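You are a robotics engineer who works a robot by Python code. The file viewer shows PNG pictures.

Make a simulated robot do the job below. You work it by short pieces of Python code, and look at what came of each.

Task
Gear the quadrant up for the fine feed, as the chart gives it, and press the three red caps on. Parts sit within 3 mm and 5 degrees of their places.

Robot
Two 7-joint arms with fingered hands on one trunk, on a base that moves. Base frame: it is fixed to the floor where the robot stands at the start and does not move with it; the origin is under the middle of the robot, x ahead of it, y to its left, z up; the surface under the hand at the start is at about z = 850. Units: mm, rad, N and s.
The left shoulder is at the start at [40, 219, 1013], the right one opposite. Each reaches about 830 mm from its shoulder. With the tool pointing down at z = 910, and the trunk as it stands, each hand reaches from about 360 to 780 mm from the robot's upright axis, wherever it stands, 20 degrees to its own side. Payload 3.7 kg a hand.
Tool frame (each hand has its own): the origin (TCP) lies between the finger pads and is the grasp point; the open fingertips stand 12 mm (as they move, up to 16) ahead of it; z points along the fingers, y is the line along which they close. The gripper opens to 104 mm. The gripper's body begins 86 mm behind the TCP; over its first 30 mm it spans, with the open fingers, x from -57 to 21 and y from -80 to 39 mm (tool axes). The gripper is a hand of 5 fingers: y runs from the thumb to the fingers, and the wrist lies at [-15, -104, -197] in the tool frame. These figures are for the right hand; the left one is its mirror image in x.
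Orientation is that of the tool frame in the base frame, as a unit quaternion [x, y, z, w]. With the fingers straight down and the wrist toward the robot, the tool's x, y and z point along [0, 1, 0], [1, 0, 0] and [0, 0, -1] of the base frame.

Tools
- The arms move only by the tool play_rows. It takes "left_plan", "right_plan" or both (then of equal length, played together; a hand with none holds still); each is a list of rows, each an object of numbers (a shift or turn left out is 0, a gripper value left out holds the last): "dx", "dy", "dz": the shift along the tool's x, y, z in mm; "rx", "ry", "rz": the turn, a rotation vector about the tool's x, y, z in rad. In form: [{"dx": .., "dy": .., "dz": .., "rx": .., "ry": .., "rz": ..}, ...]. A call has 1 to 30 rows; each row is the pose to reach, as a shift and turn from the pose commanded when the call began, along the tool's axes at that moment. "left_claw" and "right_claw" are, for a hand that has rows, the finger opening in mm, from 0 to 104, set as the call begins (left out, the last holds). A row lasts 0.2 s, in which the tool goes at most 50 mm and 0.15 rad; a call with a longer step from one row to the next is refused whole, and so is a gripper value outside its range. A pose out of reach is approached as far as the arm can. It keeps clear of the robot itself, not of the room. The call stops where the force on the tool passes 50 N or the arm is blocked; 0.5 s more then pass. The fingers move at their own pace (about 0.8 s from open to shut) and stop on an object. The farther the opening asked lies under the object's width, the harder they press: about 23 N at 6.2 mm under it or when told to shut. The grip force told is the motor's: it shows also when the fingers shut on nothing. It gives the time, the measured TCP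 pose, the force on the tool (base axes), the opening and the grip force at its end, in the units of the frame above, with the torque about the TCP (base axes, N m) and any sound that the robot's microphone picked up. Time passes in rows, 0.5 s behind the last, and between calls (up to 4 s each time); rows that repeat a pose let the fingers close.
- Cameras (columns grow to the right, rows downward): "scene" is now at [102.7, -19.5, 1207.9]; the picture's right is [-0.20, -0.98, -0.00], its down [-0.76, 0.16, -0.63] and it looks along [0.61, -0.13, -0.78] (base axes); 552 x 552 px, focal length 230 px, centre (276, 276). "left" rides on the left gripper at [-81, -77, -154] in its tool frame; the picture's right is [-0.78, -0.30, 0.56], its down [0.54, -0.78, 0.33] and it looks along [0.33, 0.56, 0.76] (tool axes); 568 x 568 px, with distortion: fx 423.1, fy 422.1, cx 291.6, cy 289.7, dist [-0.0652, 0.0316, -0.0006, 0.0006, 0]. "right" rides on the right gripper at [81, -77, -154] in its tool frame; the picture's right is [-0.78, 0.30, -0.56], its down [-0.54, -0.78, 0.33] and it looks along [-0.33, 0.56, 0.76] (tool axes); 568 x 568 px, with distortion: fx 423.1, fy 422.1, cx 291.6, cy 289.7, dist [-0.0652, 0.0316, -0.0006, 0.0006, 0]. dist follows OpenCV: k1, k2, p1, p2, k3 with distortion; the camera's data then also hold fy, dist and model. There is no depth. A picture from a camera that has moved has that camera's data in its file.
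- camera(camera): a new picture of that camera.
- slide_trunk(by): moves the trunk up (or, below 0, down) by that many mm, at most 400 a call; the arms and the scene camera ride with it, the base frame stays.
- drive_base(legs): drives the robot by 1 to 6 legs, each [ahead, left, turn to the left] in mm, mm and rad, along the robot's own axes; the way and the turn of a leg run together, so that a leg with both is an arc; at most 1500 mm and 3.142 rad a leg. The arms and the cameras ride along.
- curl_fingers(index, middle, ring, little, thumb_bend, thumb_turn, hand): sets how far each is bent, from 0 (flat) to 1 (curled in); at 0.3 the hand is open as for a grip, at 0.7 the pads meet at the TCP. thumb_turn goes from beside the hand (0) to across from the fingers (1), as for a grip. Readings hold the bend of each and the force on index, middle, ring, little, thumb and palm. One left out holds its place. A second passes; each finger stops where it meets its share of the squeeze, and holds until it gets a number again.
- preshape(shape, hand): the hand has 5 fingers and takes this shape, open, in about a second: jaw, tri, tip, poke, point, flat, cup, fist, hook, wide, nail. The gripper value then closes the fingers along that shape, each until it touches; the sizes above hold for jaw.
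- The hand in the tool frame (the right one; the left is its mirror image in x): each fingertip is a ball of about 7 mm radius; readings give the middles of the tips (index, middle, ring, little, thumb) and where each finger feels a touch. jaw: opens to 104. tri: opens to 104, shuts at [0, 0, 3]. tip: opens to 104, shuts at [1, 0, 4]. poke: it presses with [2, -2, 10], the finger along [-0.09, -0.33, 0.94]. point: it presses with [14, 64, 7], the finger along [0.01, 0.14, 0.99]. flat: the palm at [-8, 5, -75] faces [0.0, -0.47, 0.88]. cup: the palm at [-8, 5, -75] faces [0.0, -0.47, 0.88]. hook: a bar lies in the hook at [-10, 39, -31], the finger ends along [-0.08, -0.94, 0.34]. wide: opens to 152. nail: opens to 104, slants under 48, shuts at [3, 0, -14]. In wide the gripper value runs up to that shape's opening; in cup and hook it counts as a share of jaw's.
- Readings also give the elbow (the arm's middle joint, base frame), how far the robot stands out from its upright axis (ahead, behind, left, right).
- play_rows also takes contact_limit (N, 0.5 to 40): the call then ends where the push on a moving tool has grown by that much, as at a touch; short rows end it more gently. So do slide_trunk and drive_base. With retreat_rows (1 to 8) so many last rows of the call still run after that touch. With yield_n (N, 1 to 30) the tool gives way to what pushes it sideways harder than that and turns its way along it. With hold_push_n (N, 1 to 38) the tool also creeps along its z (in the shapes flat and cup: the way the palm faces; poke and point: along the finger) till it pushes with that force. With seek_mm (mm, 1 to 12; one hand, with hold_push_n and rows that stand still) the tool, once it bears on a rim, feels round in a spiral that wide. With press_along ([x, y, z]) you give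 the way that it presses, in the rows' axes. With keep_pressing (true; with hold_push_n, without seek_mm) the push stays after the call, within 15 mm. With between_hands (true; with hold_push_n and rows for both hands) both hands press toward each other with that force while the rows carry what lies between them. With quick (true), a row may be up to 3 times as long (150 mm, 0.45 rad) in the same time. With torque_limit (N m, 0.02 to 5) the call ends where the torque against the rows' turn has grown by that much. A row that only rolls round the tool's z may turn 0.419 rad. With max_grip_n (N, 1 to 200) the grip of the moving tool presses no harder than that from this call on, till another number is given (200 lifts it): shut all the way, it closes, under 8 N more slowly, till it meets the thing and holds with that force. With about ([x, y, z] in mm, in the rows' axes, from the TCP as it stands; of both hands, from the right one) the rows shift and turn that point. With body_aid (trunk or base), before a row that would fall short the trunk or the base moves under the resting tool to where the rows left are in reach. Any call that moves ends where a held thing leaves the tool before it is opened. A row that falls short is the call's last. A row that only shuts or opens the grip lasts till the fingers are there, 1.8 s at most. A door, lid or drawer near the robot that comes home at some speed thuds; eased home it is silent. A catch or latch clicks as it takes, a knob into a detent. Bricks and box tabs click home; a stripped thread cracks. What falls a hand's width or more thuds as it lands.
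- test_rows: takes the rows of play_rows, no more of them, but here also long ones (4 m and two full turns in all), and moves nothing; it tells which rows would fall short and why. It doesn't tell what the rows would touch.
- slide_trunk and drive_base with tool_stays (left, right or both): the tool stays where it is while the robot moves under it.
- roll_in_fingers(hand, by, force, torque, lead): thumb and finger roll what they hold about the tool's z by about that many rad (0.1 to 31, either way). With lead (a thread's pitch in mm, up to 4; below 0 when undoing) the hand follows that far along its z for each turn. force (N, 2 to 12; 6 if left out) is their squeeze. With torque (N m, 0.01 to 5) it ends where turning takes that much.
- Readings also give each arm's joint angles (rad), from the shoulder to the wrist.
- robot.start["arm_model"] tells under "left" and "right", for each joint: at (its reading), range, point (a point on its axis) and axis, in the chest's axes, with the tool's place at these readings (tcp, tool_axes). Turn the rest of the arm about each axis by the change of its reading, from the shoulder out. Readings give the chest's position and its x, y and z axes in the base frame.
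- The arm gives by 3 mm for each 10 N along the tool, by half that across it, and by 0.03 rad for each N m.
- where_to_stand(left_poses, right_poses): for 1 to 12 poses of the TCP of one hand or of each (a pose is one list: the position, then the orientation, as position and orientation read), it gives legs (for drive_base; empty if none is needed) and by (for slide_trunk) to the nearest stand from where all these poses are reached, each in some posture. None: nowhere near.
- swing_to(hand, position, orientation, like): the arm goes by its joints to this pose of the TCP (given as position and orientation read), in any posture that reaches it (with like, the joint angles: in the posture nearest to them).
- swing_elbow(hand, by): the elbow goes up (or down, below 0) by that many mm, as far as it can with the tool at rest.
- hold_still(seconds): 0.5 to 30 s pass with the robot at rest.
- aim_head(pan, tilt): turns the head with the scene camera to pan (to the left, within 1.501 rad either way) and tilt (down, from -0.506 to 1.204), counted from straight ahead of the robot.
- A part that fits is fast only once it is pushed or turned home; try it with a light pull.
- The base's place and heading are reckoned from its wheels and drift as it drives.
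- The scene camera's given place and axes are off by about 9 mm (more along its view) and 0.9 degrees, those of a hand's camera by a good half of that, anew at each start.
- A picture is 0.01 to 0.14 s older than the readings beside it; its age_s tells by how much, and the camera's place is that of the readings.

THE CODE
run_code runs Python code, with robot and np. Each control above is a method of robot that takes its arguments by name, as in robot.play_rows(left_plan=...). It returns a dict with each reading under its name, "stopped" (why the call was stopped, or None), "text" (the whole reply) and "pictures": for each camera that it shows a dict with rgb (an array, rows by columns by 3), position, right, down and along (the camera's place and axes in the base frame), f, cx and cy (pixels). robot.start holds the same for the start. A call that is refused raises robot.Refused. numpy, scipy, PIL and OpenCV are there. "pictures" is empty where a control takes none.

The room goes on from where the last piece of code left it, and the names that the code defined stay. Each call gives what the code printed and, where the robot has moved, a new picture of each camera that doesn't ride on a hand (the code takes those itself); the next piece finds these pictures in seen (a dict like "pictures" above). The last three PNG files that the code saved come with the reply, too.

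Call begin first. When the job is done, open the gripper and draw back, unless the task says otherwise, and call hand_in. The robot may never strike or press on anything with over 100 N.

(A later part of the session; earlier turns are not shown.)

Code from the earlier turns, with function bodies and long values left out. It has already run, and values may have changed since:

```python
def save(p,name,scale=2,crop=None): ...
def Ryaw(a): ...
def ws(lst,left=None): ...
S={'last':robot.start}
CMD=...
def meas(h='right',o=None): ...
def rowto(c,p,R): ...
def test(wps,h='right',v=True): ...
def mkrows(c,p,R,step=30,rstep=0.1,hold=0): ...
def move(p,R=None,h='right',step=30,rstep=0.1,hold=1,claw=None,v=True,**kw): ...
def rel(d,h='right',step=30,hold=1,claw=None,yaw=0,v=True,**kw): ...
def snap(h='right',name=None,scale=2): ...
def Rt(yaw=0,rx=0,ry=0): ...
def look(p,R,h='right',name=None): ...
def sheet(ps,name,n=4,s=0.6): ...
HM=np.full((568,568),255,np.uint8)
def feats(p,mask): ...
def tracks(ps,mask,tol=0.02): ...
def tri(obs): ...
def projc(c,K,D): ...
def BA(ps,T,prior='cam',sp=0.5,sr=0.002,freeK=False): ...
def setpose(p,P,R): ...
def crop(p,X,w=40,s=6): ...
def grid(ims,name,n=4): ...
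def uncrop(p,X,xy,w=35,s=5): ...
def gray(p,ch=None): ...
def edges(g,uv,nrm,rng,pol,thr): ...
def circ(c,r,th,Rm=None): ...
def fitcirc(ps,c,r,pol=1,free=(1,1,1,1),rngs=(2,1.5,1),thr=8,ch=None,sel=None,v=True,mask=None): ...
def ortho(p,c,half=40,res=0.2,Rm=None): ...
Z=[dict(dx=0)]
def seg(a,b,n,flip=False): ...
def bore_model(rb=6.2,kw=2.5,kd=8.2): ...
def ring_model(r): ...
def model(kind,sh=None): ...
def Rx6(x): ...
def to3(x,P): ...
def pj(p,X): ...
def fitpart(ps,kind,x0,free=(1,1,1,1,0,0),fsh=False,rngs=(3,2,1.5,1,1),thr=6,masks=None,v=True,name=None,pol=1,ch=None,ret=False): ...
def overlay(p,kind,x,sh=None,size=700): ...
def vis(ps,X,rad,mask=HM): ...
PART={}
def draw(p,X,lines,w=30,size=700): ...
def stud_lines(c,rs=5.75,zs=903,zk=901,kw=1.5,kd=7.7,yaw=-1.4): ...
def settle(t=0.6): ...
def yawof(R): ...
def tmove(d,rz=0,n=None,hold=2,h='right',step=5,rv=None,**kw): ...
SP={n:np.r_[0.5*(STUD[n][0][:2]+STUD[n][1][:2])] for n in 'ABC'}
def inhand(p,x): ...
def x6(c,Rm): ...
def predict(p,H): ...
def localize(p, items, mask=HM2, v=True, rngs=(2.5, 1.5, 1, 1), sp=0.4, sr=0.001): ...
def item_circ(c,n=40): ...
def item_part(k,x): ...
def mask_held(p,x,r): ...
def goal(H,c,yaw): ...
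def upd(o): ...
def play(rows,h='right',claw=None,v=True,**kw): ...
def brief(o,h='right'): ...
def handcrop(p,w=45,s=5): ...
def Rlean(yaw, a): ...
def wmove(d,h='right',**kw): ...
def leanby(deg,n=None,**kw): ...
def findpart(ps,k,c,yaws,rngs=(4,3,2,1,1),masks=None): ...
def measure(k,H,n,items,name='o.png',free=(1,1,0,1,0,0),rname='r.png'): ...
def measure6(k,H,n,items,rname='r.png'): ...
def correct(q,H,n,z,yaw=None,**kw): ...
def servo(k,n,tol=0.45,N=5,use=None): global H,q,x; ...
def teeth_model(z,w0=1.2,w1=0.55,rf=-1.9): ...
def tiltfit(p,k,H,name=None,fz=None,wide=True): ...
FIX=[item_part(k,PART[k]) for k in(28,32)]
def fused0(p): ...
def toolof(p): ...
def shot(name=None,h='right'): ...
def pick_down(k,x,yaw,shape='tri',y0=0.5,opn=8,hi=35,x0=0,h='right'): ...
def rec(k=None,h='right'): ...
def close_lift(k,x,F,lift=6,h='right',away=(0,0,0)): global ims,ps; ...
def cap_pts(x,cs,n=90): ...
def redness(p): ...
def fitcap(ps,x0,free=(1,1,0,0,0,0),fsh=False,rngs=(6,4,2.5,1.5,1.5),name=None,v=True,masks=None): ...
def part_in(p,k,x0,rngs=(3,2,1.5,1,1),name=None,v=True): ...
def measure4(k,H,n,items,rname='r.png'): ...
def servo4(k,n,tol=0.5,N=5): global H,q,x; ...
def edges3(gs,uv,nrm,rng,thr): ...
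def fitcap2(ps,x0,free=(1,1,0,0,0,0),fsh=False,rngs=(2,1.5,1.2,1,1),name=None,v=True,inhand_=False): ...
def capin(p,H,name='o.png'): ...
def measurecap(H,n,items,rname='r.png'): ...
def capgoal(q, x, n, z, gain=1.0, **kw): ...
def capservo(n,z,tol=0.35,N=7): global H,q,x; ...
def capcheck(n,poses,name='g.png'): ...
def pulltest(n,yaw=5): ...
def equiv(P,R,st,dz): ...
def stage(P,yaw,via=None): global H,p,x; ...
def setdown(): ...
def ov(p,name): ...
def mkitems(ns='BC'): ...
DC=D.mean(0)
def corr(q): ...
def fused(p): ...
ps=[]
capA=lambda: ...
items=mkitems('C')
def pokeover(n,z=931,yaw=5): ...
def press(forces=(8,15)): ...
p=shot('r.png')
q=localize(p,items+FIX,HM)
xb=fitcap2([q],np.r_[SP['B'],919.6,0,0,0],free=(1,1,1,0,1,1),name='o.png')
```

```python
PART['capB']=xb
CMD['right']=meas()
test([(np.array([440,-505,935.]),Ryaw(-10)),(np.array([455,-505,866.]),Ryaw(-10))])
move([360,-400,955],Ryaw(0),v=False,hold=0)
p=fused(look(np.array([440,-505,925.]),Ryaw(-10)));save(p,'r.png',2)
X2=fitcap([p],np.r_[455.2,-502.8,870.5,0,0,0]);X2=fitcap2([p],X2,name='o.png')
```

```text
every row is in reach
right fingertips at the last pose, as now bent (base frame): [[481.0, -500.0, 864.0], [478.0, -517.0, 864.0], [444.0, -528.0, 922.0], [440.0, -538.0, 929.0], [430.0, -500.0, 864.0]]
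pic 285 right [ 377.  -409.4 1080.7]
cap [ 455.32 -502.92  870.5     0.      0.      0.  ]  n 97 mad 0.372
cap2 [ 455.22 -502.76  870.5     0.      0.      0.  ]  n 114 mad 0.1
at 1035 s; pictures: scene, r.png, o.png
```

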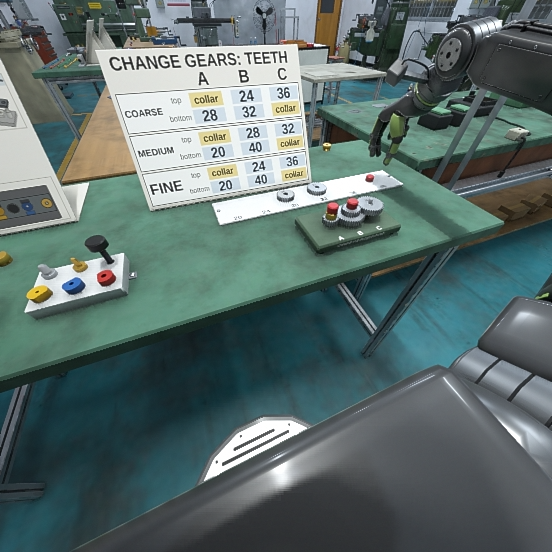

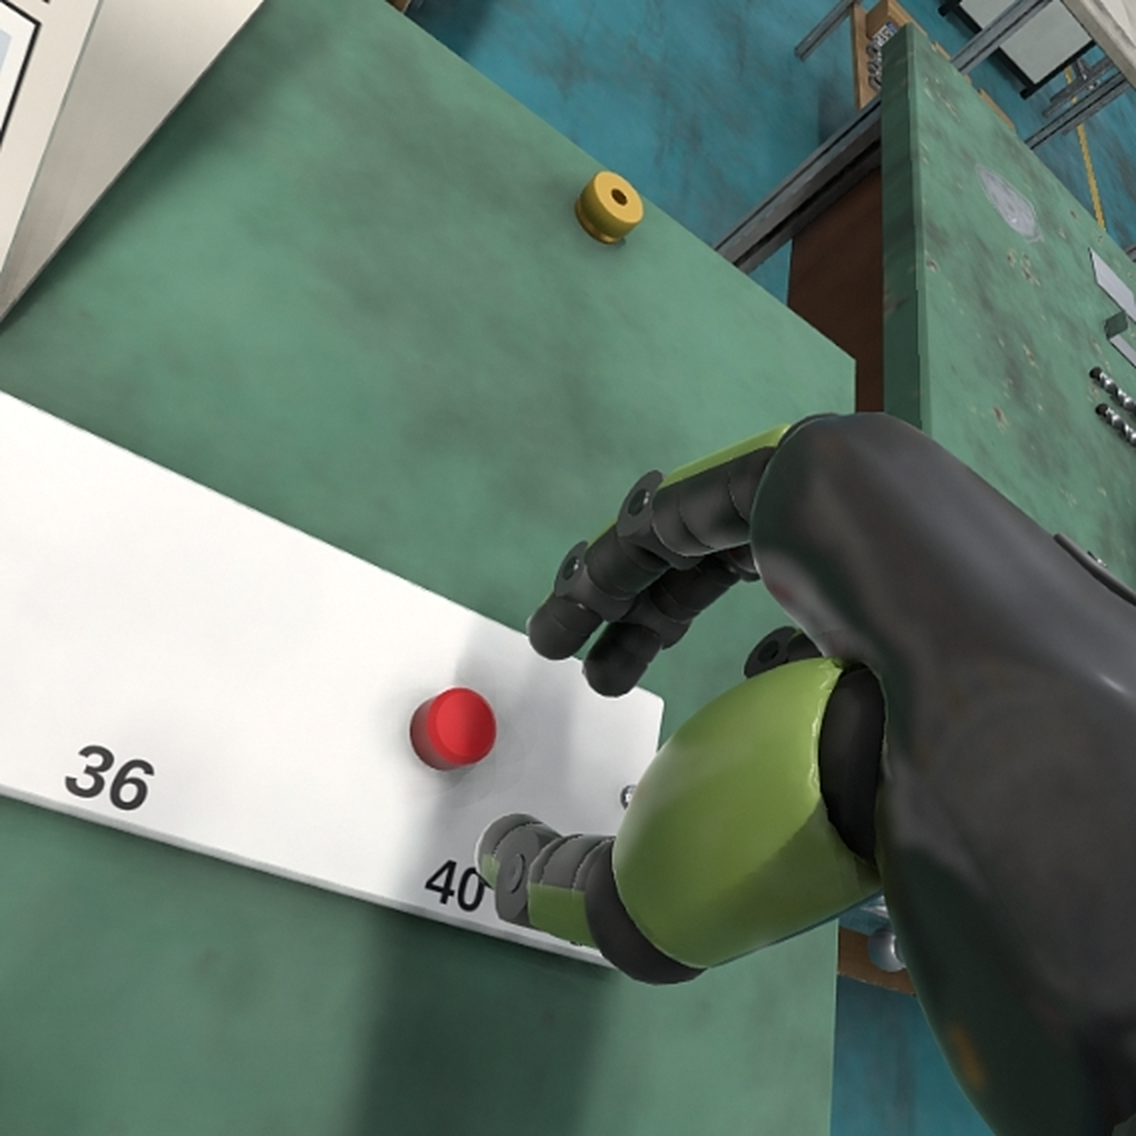

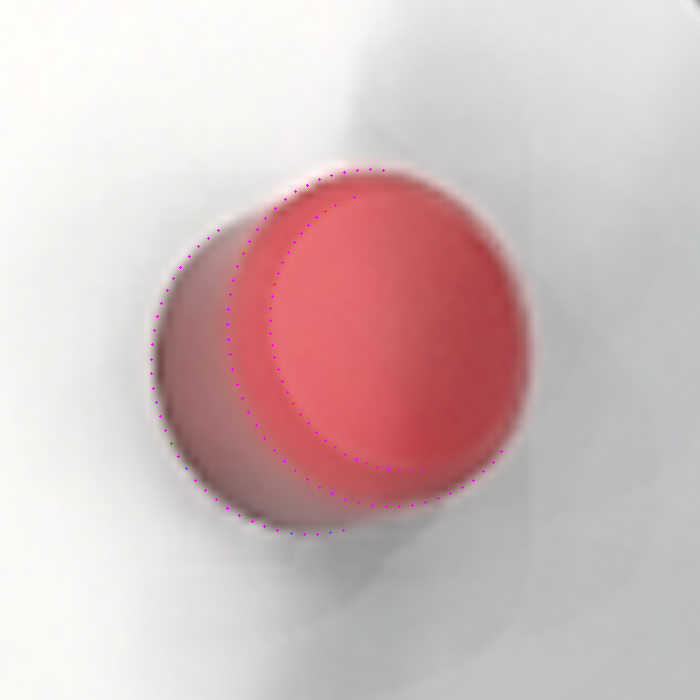

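```python
p,x=pick_down('cap',X2,-10,hi=35,x0=0.0)
xx=fitcap2([p],x);d=inhand(p,xx)[0];print(d)
if abs(d[0])<1.1 and abs(d[1]-0.5)<1.6:
    H=close_lift('cap',xx,5,6)
    for i in range(2):
        settle(1.5);rec('cap');x,H=capin(ps[-1],H);print(x[3:],H[0],S['last']['right_fingertips'])
```

```text
pic 286 right [ 393.4 -409.3 1041.5]
cap [ 454.62 -502.95  870.5     0.      0.      0.  ]  n 89 mad 0.222
in tool [-2.8  -1.88 16.55]
pic 287 right [ 390.6 -414.  1026.8]
in tool [0.58 0.18 2.27]
t=1043.1 p=[453.3, -505.9, 868.2] F=[0.6, -0.2, 1.4] T=[0.03, 0.01, -0.02] gap=30.9 grip=0.0 ff=[0.1, 0.0, 0.1, 0.0, 1.1, 0.0]
   right_touch: [None, None, None, None, [3.9, -26.0, 12.1]]
   stopped in row 8 (right hand): the force on the tool changed by as much as was asked; the commanded pose now lies on the row's line, as far along as the tool got
pic 288 right [ 392.2 -412.7 1022.7]
cap [ 455.12 -504.08  870.5     0.      0.      0.  ]  n 89 mad 0.104
in tool [ 0.17  0.28 -1.73]
cap2 [ 455.09 -504.03  870.5     0.      0.      0.  ]  n 128 mad 0.1
[ 0.21  0.24 -1.73]
t=1046.1 p=[453.3, -506.0, 868.4] F=[0.03, -0.27, 1.41] T=[0.0, -0.05, -0.02] gap=15.0 grip=5.2 ff=[4.2, 1.7, 0.0, 0.0, 4.8, 0.0]
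   right_touch: [[6.0, 10.7, 7.7], [-4.7, 8.7, 3.5], None, None, [0.1, -10.6, 2.0]]
pic 289 right [ 391.9 -412.8 1022.8]
    1046.7 15.0 [4.3, 1.8, 0.0, 0.1, 4.8, 0.0] [[5.7, 10.4, 7.6], [-5.5, 9.3, 4.1], None, None, [-0.3, -11.2, 3.6]] [0.57, -0.33, 1.57]
cap [ 455.17 -504.46  870.5     0.      0.      0.  ]  n 77 mad 0.294
closed [-0.05  0.41 -1.51] [ 9.86 -0.12  0.22]
pic 290 right [ 392.7 -411.  1026.1]
    1048.2 15.0 [2.8, 1.7, 0.1, 0.1, 4.7, 0.1] [[7.4, 8.5, 3.7], [-5.0, 8.9, 4.0], None, None, [0.6, -10.4, 3.7]] [-0.06, 0.02, -0.09]
pic 291 right [ 392.7 -411.  1026.1]
    1050.8 13.7 [3.2, 1.4, 0.1, 0.0, 4.7, 0.0] [[7.4, 7.9, 3.7], [-4.9, 9.0, 4.7], None, None, [1.8, -12.0, 3.1]] [-0.25, -0.16, 0.01]
lifted [ 0.26  0.29 -1.51] [ 9.86 -0.12  0.22]
lifted [ 0.51 -0.17 -1.51] [ 9.86 -0.12  0.22]
pic 292 right [ 392.7 -411.  1026.1]
    1052.9 13.7 [3.0, 1.9, 0.0, 0.1, 5.1, 0.1] [[6.6, 8.4, 4.3], [-5.0, 8.9, 3.8], None, None, [-0.1, -11.9, 3.3]] [0.18, -0.09, -0.01]
[ 0.05  0.54 -1.25] [-0.01 -0.08 -1.51] [[9.1, 13.4, 4.1], [-8.0, 12.8, 3.6], [-24.8, -4.9, -64.2], [-36.7, -5.6, -70.5], [0.0, -17.1, 2.6]]
pic 293 right [ 392.7 -411.  1026.1]
    1055.0 13.7 [3.0, 2.0, 0.1, 0.0, 4.9, 0.0] [[6.7, 7.5, 4.1], [-4.3, 8.9, 4.0], None, None, [0.6, -11.2, 2.7]] [-0.35, 0.17, -0.14]
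[ 0.05 -0.42 -0.05] [ 0.55  0.26 -1.51] [[9.1, 13.4, 4.1], [-8.4, 14.5, 4.1], [-24.8, -4.9, -64.2], [-36.7, -5.6, -70.5], [1.2, -17.0, 3.1]]
at 1055 s; pictures: scene, g.png, o.png
```

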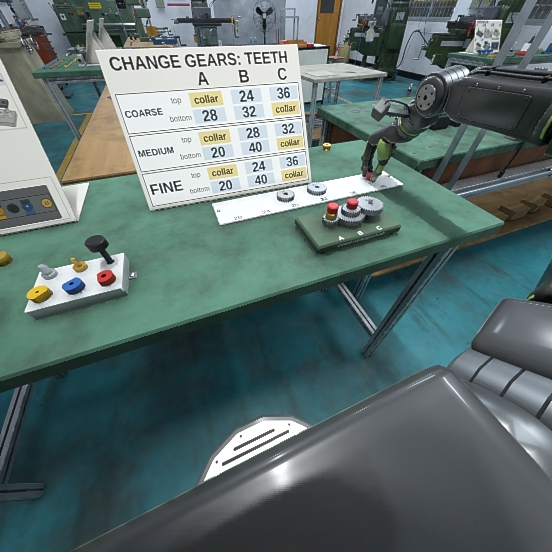

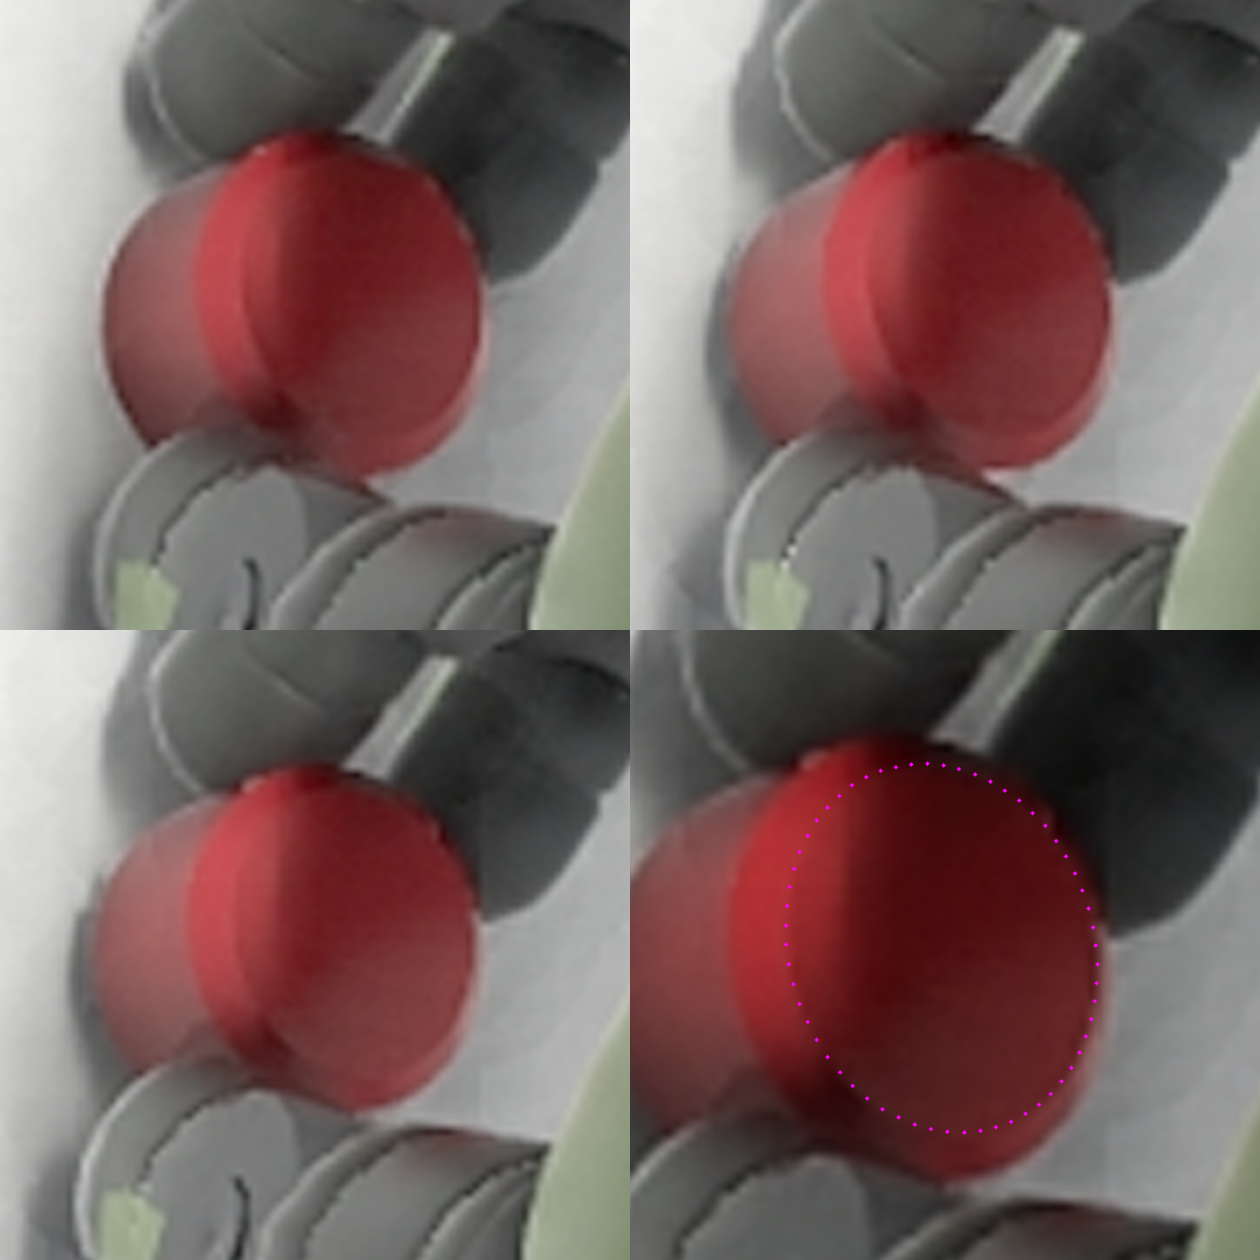

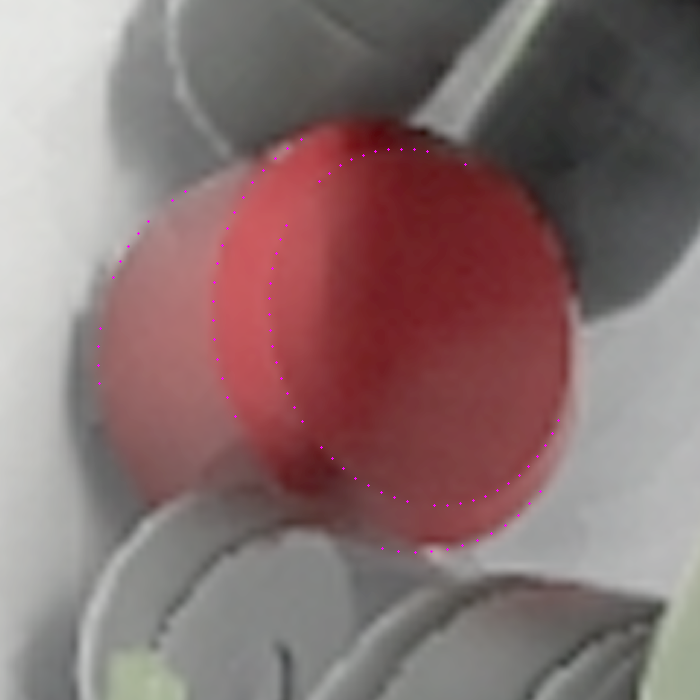

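```python
t,R=meas();move(np.r_[t[:2],882],None,step=4,v=False)
move([415,-455,884],Ryaw(-3),step=12,rstep=0.03,v=False,hold=0)
move([390,-425,934],Ryaw(0),step=12,rstep=0.03,v=False,hold=0)
o=move(np.r_[SP['C']+[0,-2.0],933],Ryaw(5),step=12,rstep=0.03)
items=mkitems('')
q,x,H=measurecap(H,'C',items+FIX)
capservo('C',931.5)
ov(q,'a.png')
for n in 'AB':
    xa=fitcap2([q],np.r_[SP[n],920,0,0,0],free=(1,1,1,0,0,0));print(n,xa[:2]-SP[n],xa[2])
```

```text
t=1061.6 p=[299.6, -369.2, 931.6] F=[-1.0, -0.9, -0.1] T=[-0.02, -0.01, -0.02] gap=14.4 grip=5.0 ff=[2.9, 2.0, 0.1, 0.0, 4.6, 0.0]
   right_touch: [[6.7, 7.2, 4.1], [-5.6, 9.1, 3.9], None, None, [-0.2, -11.0, 3.4]]
pic 294 right [ 213.5 -295.7 1086.9]
loc [ 0.42 -0.39 -0.56 -0.25 -0.13  0.09] n [89, 108, 148, 163] mad 0.1
top [-0.48 -0.2 ] bottom [-0.54 -0.31] ztop 933.9 tilt [-0.44  0.24] in hand [ 0.26  0.26 -1.51] [2.8, 2.2, 0.1, 0.0, 4.7, 0.0] [0.02, -0.24, 0.05]
pic 295 right [ 214.7 -295.2 1083.7]
loc [ 0.82 -0.19  0.12 -0.18  0.05  0.01] n [86, 96, 146, 166] mad 0.1
top [1.09 0.11] bottom [ 1.02 -0.01] ztop 931.16 tilt [-0.48  0.31] in hand [ 0.25  0.25 -1.51] [2.8, 2.0, 0.0, 0.1, 4.7, 0.0] [0.04, 0.15, -0.22]
pic 296 right [ 214.7 -295.6 1084. ]
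loc [ 0.81 -0.16  0.17 -0.19  0.03  0.02] n [88, 100, 149, 166] mad 0.1
top [ 1.03 -0.22] bottom [ 0.94 -0.33] ztop 931.49 tilt [-0.43  0.38] in hand [ 0.26  0.25 -1.51] [2.8, 2.0, 0.0, 0.1, 4.7, 0.0] [-0.06, 0.24, 0.07]
pic 297 right [ 214.7 -295.9 1083.3]
loc [ 0.08  0.03  0.27 -0.04 -0.12  0.25] n [89, 105, 145, 166] mad 0.101
top [ 0.06 -0.16] bottom [-0.09 -0.29] ztop 931.78 tilt [-0.52  0.59] in hand [ 0.26  0.26 -1.51] [2.8, 2.2, 0.0, 0.1, 4.6, 0.0] [-0.18, 0.08, -0.11]
cap2 [ 302.68 -278.19  919.91    0.      0.      0.  ]  n 127 mad 0.097
A [0.16 0.13] 919.9058321763392
cap2 [ 301.45 -323.33  920.27    0.      0.      0.  ]  n 127 mad 0.1
B [ 0.09 -0.01] 920.2718525449575
at 1067 s; pictures: scene, r.png, o.png, a.png
```

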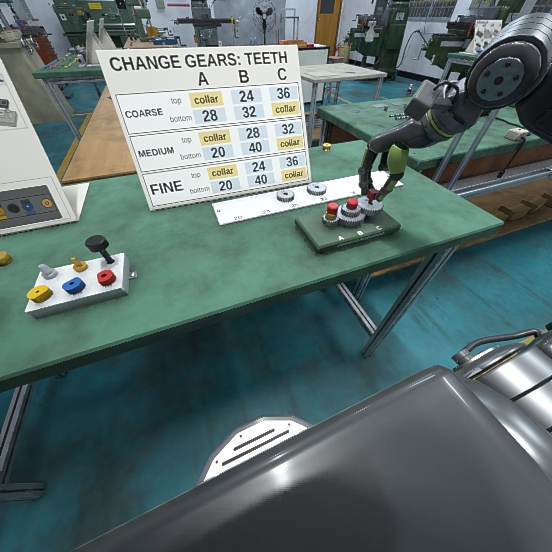

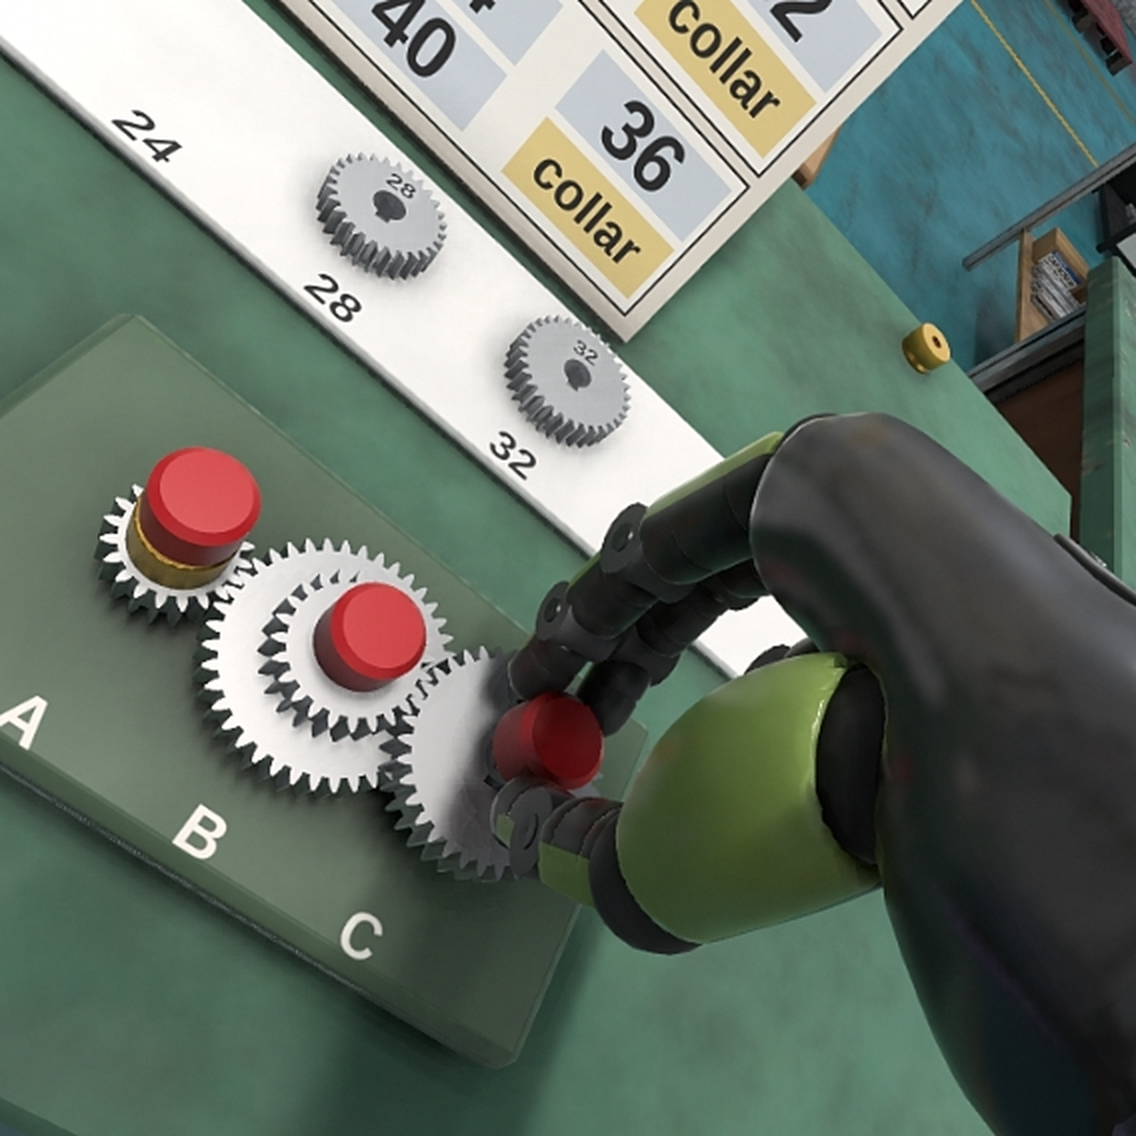

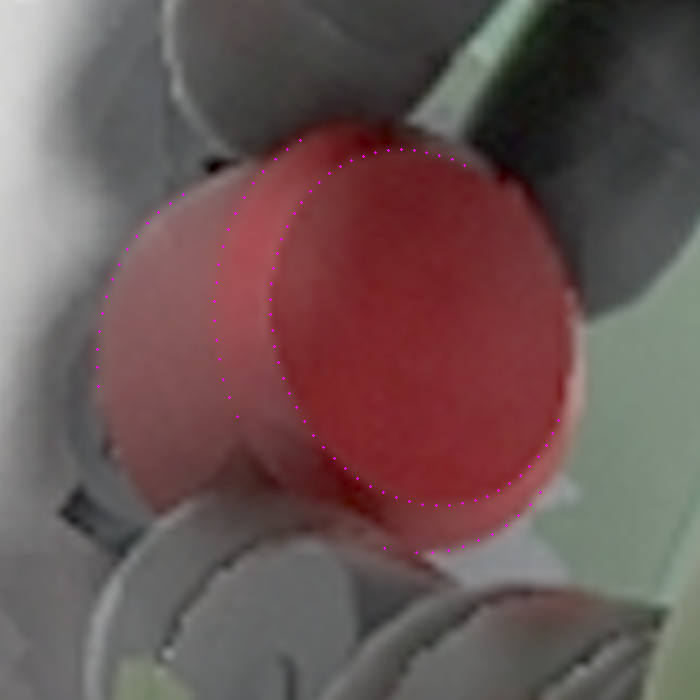

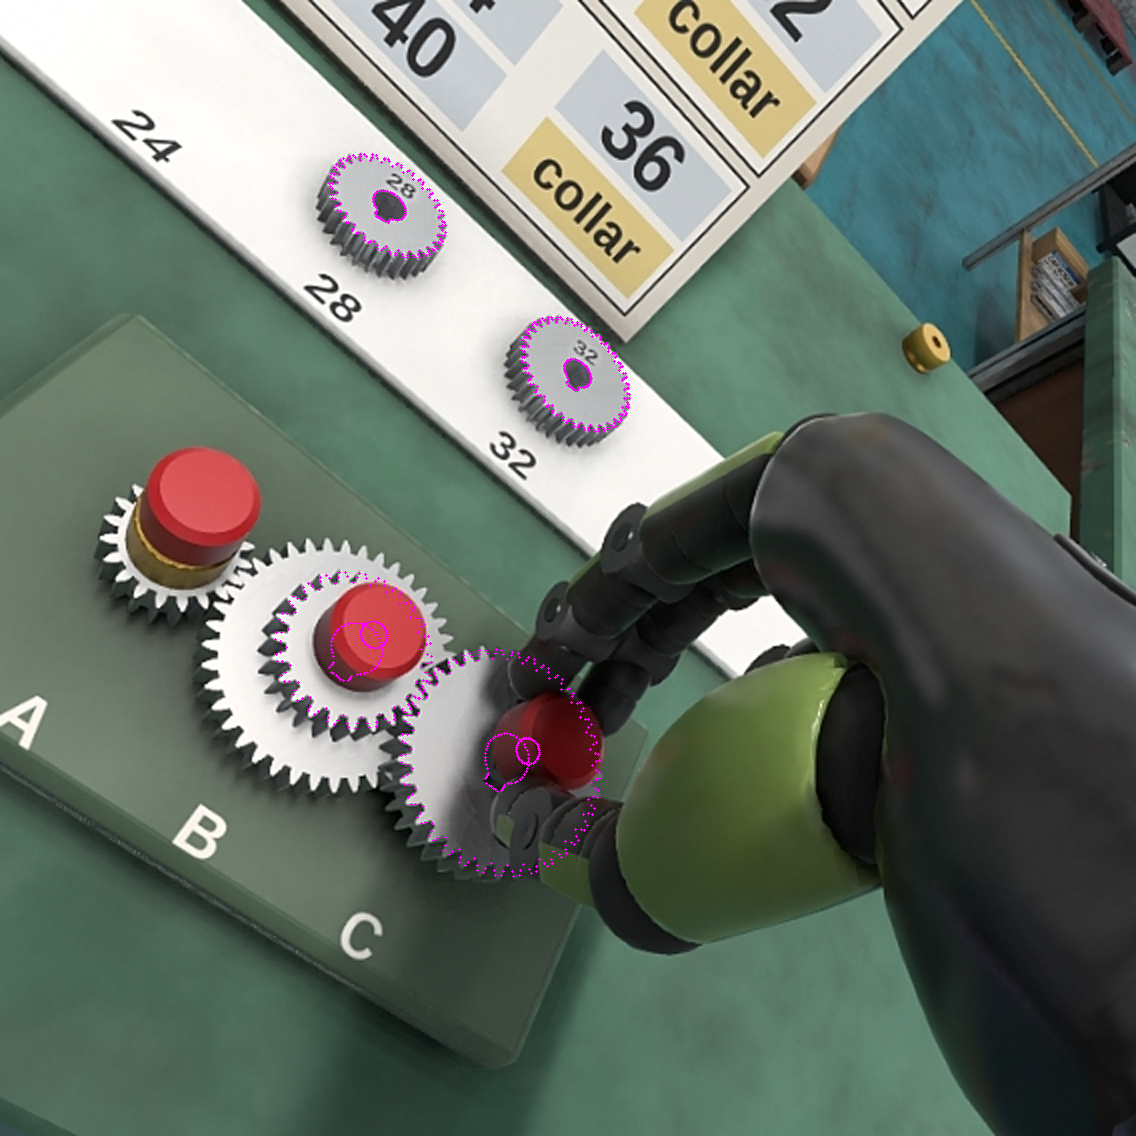

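```python
o=wmove((0,0,-12.3),step=0.6,hold=1,contact_limit=2)
q,x,H=measurecap(H,'C',items+FIX)
```

```text
t=1069.9 p=[300.2, -368.9, 923.1] F=[0.8, 1.2, -0.6] T=[0.0, -0.01, 0.01] gap=15.9 grip=4.8 ff=[3.6, 2.2, 0.0, 0.1, 4.5, 0.0]
   right_touch: [[6.9, 7.9, 4.1], [-5.0, 9.2, 3.0], None, None, [1.2, -11.1, 3.2]]
   stopped in row 14 (right hand): the force on the tool changed by as much as was asked; the commanded pose now lies on the row's line, as far along as the tool got
pic 298 right [ 214.  -295.6 1077. ]
loc [ 0.49 -1.07  0.61 -0.21  0.04  0.19] n [90, 81, 148, 174] mad 0.101
top [ 0.36 -0.17] bottom [ 0.58 -0.7 ] ztop 925.68 tilt [-2.18 -0.88] in hand [ 0.51  0.41 -1.51] [3.4, 2.2, 0.0, 0.0, 4.5, 0.0] [0.8, 0.72, -0.49]
at 1070 s; pictures: scene, r.png, o.png
```

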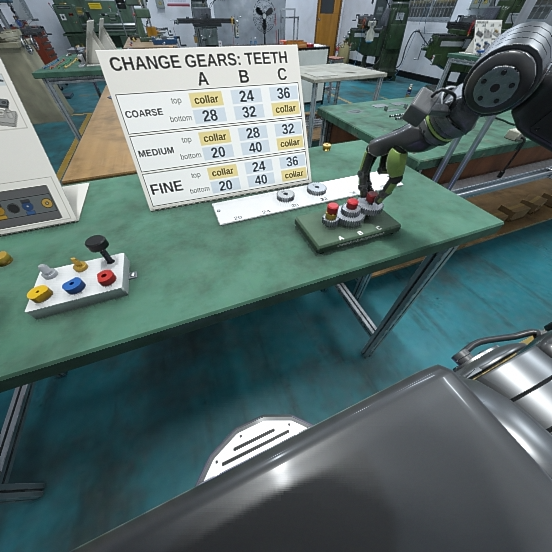

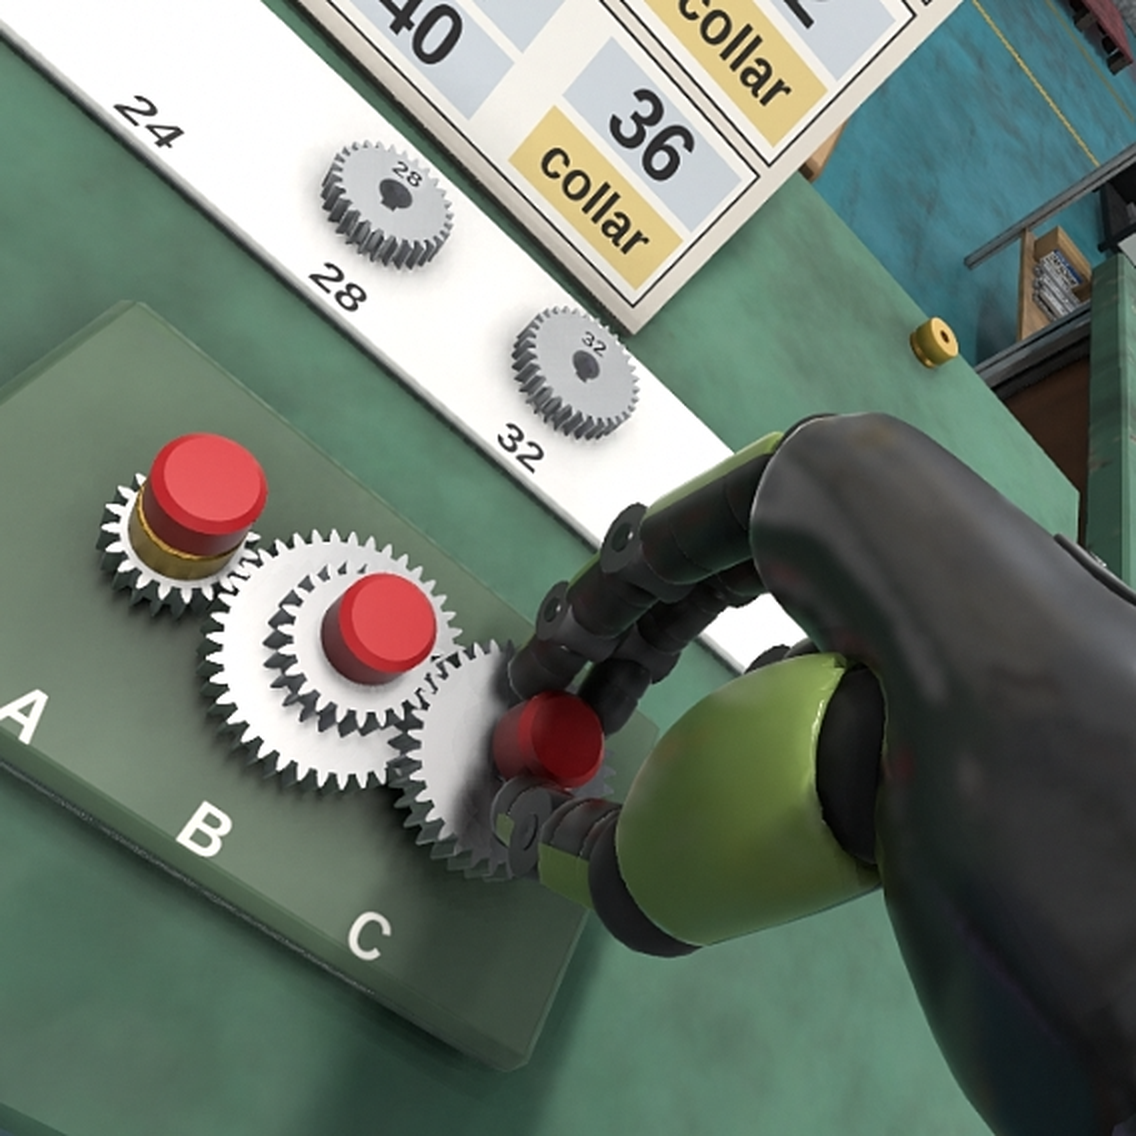

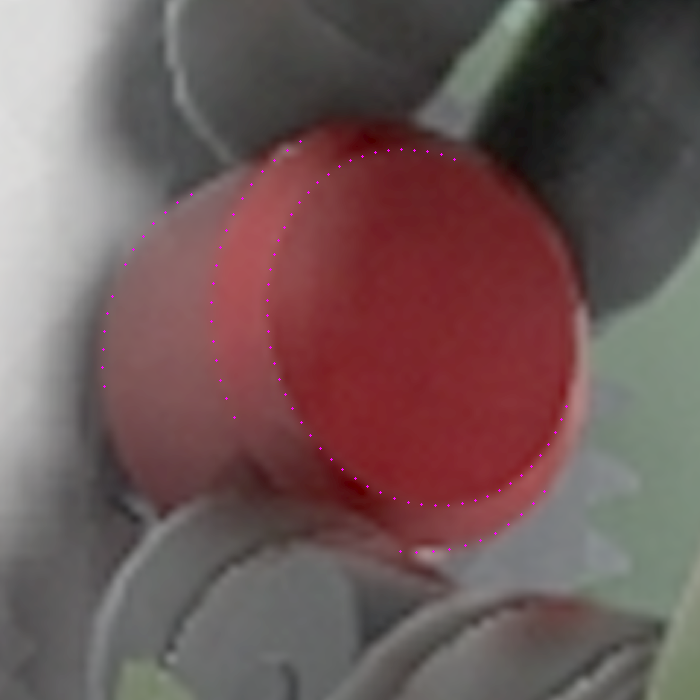

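```python
o=wmove((0,0,-5.8),step=0.6,hold=1,contact_limit=3)
q,x,H=measurecap(H,'C',items+FIX)
```

```text
t=1072.8 p=[299.3, -370.8, 918.4] F=[1.1, 0.2, 1.0] T=[0.02, 0.0, -0.03] gap=14.8 grip=5.0 ff=[4.0, 1.1, 0.0, 0.1, 4.6, 0.0]
   right_touch: [[7.3, 7.4, 3.2], [-4.8, 9.1, 4.6], None, None, [0.6, -11.7, 3.3]]
pic 299 right [ 215.3 -296.1 1071.5]
loc [ 0.28  0.25  0.15 -0.02 -0.09  0.19] n [89, 69, 146, 176] mad 0.098
top [ 0.7  -0.31] bottom [ 0.35 -0.57] ztop 919.92 tilt [-1.06  1.43] in hand [ 0.11  0.63 -1.51] [4.1, 1.2, 0.0, 0.1, 4.7, 0.0] [0.59, 0.42, -0.23]
at 1073 s; pictures: scene, r.png, o.png
```

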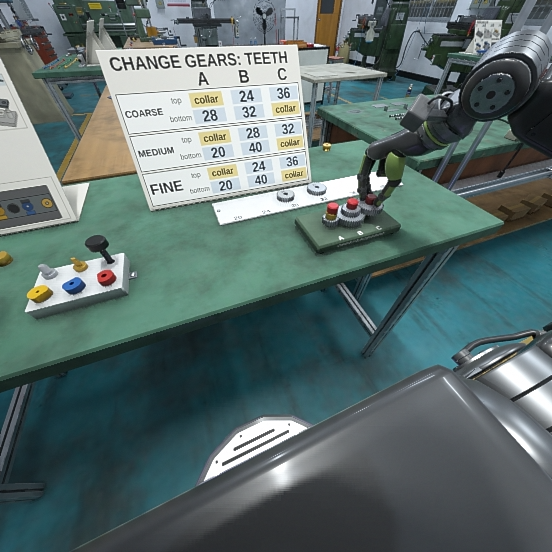

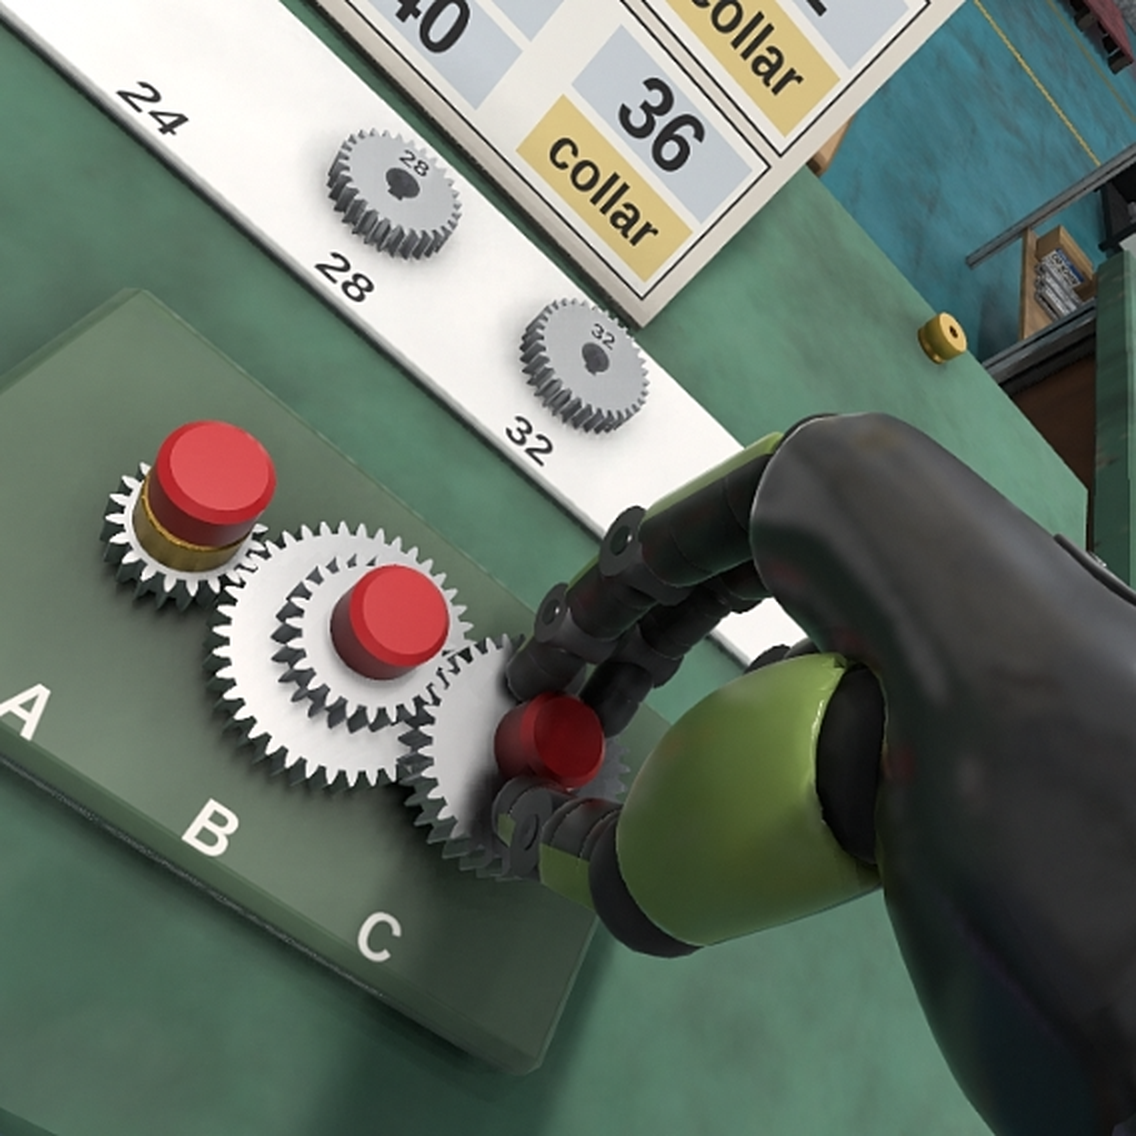

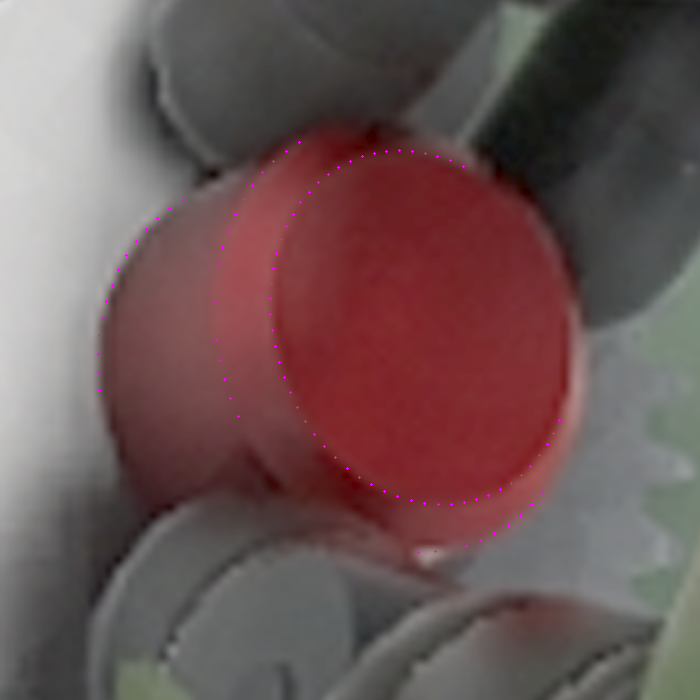

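```python
play(Z*4,claw=33,v=False);wmove((0,0,45),step=8,v=False)
p=shot();q=localize(p,items+FIX,HM);xc=fitcap2([q],np.r_[SP['C'],919.6,0,0,0],free=(1,1,1,0,1,1),name='o.png');print(xc[:2]-SP['C'])
if np.linalg.norm(xc[:2]-SP['C'])<1.2 and abs(xc[2]-920)<2:
    upd(robot.preshape(shape='poke',hand='right'))
    pokeover('C')
    o=press()
```

```text
pic 300 right [ 214.1 -294.9 1116.5]
loc [ 0.58 -0.53  0.02 -0.08  0.2   0.06] n [91, 153, 146, 158] mad 0.099
cap2 [ 300.29 -368.4   919.68    0.     -0.1    -0.18]  n 129 mad 0.098
[ 0.01 -0.07]
pic 301 right [ 214.  -300.4 1097.2]
loc [-0.67 -0.01 -0.21 -0.11  0.11  0.12] n [92, 141, 148, 161] mad 0.1
tip [ 300.22 -368.06  932.17] [ 0.05 -0.27]
t=1085.4 p=[297.0, -375.3, 930.9] F=[0.1, 0.1, -0.6] T=[-0.02, 0.0, -0.01] gap=0.1 grip=0.0 ff=[0.1, 0.1, 0.0, 0.0, 0.1, 0.0]
   stopped in row 11 (right hand): the force on the tool changed by as much as was asked; the commanded pose now lies on the row's line, as far along as the tool got
t=1087.6 p=[296.8, -373.5, 930.3] F=[0.85, -0.35, 7.36] T=[0.01, -0.01, 0.03] gap=0.1 grip=0.1 ff=[7.2, 0.0, 0.0, 0.0, 0.0, 0.1]
   right_touch: [[5.2, 2.8, 10.9], None, None, None, None]
t=1090.1 p=[297.2, -373.6, 929.8] F=[1.26, -1.51, 14.15] T=[0.09, -0.02, -0.01] gap=0.1 grip=0.0 ff=[14.6, 0.0, 0.0, 0.1, 0.0, 0.0]
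   right_touch: [[5.1, 3.4, 10.0], None, None, None, None]
   heard: snap
pic 302 right [ 210.7 -298.4 1083.7]
at 1091 s; pictures: scene, o.png, r.png
```

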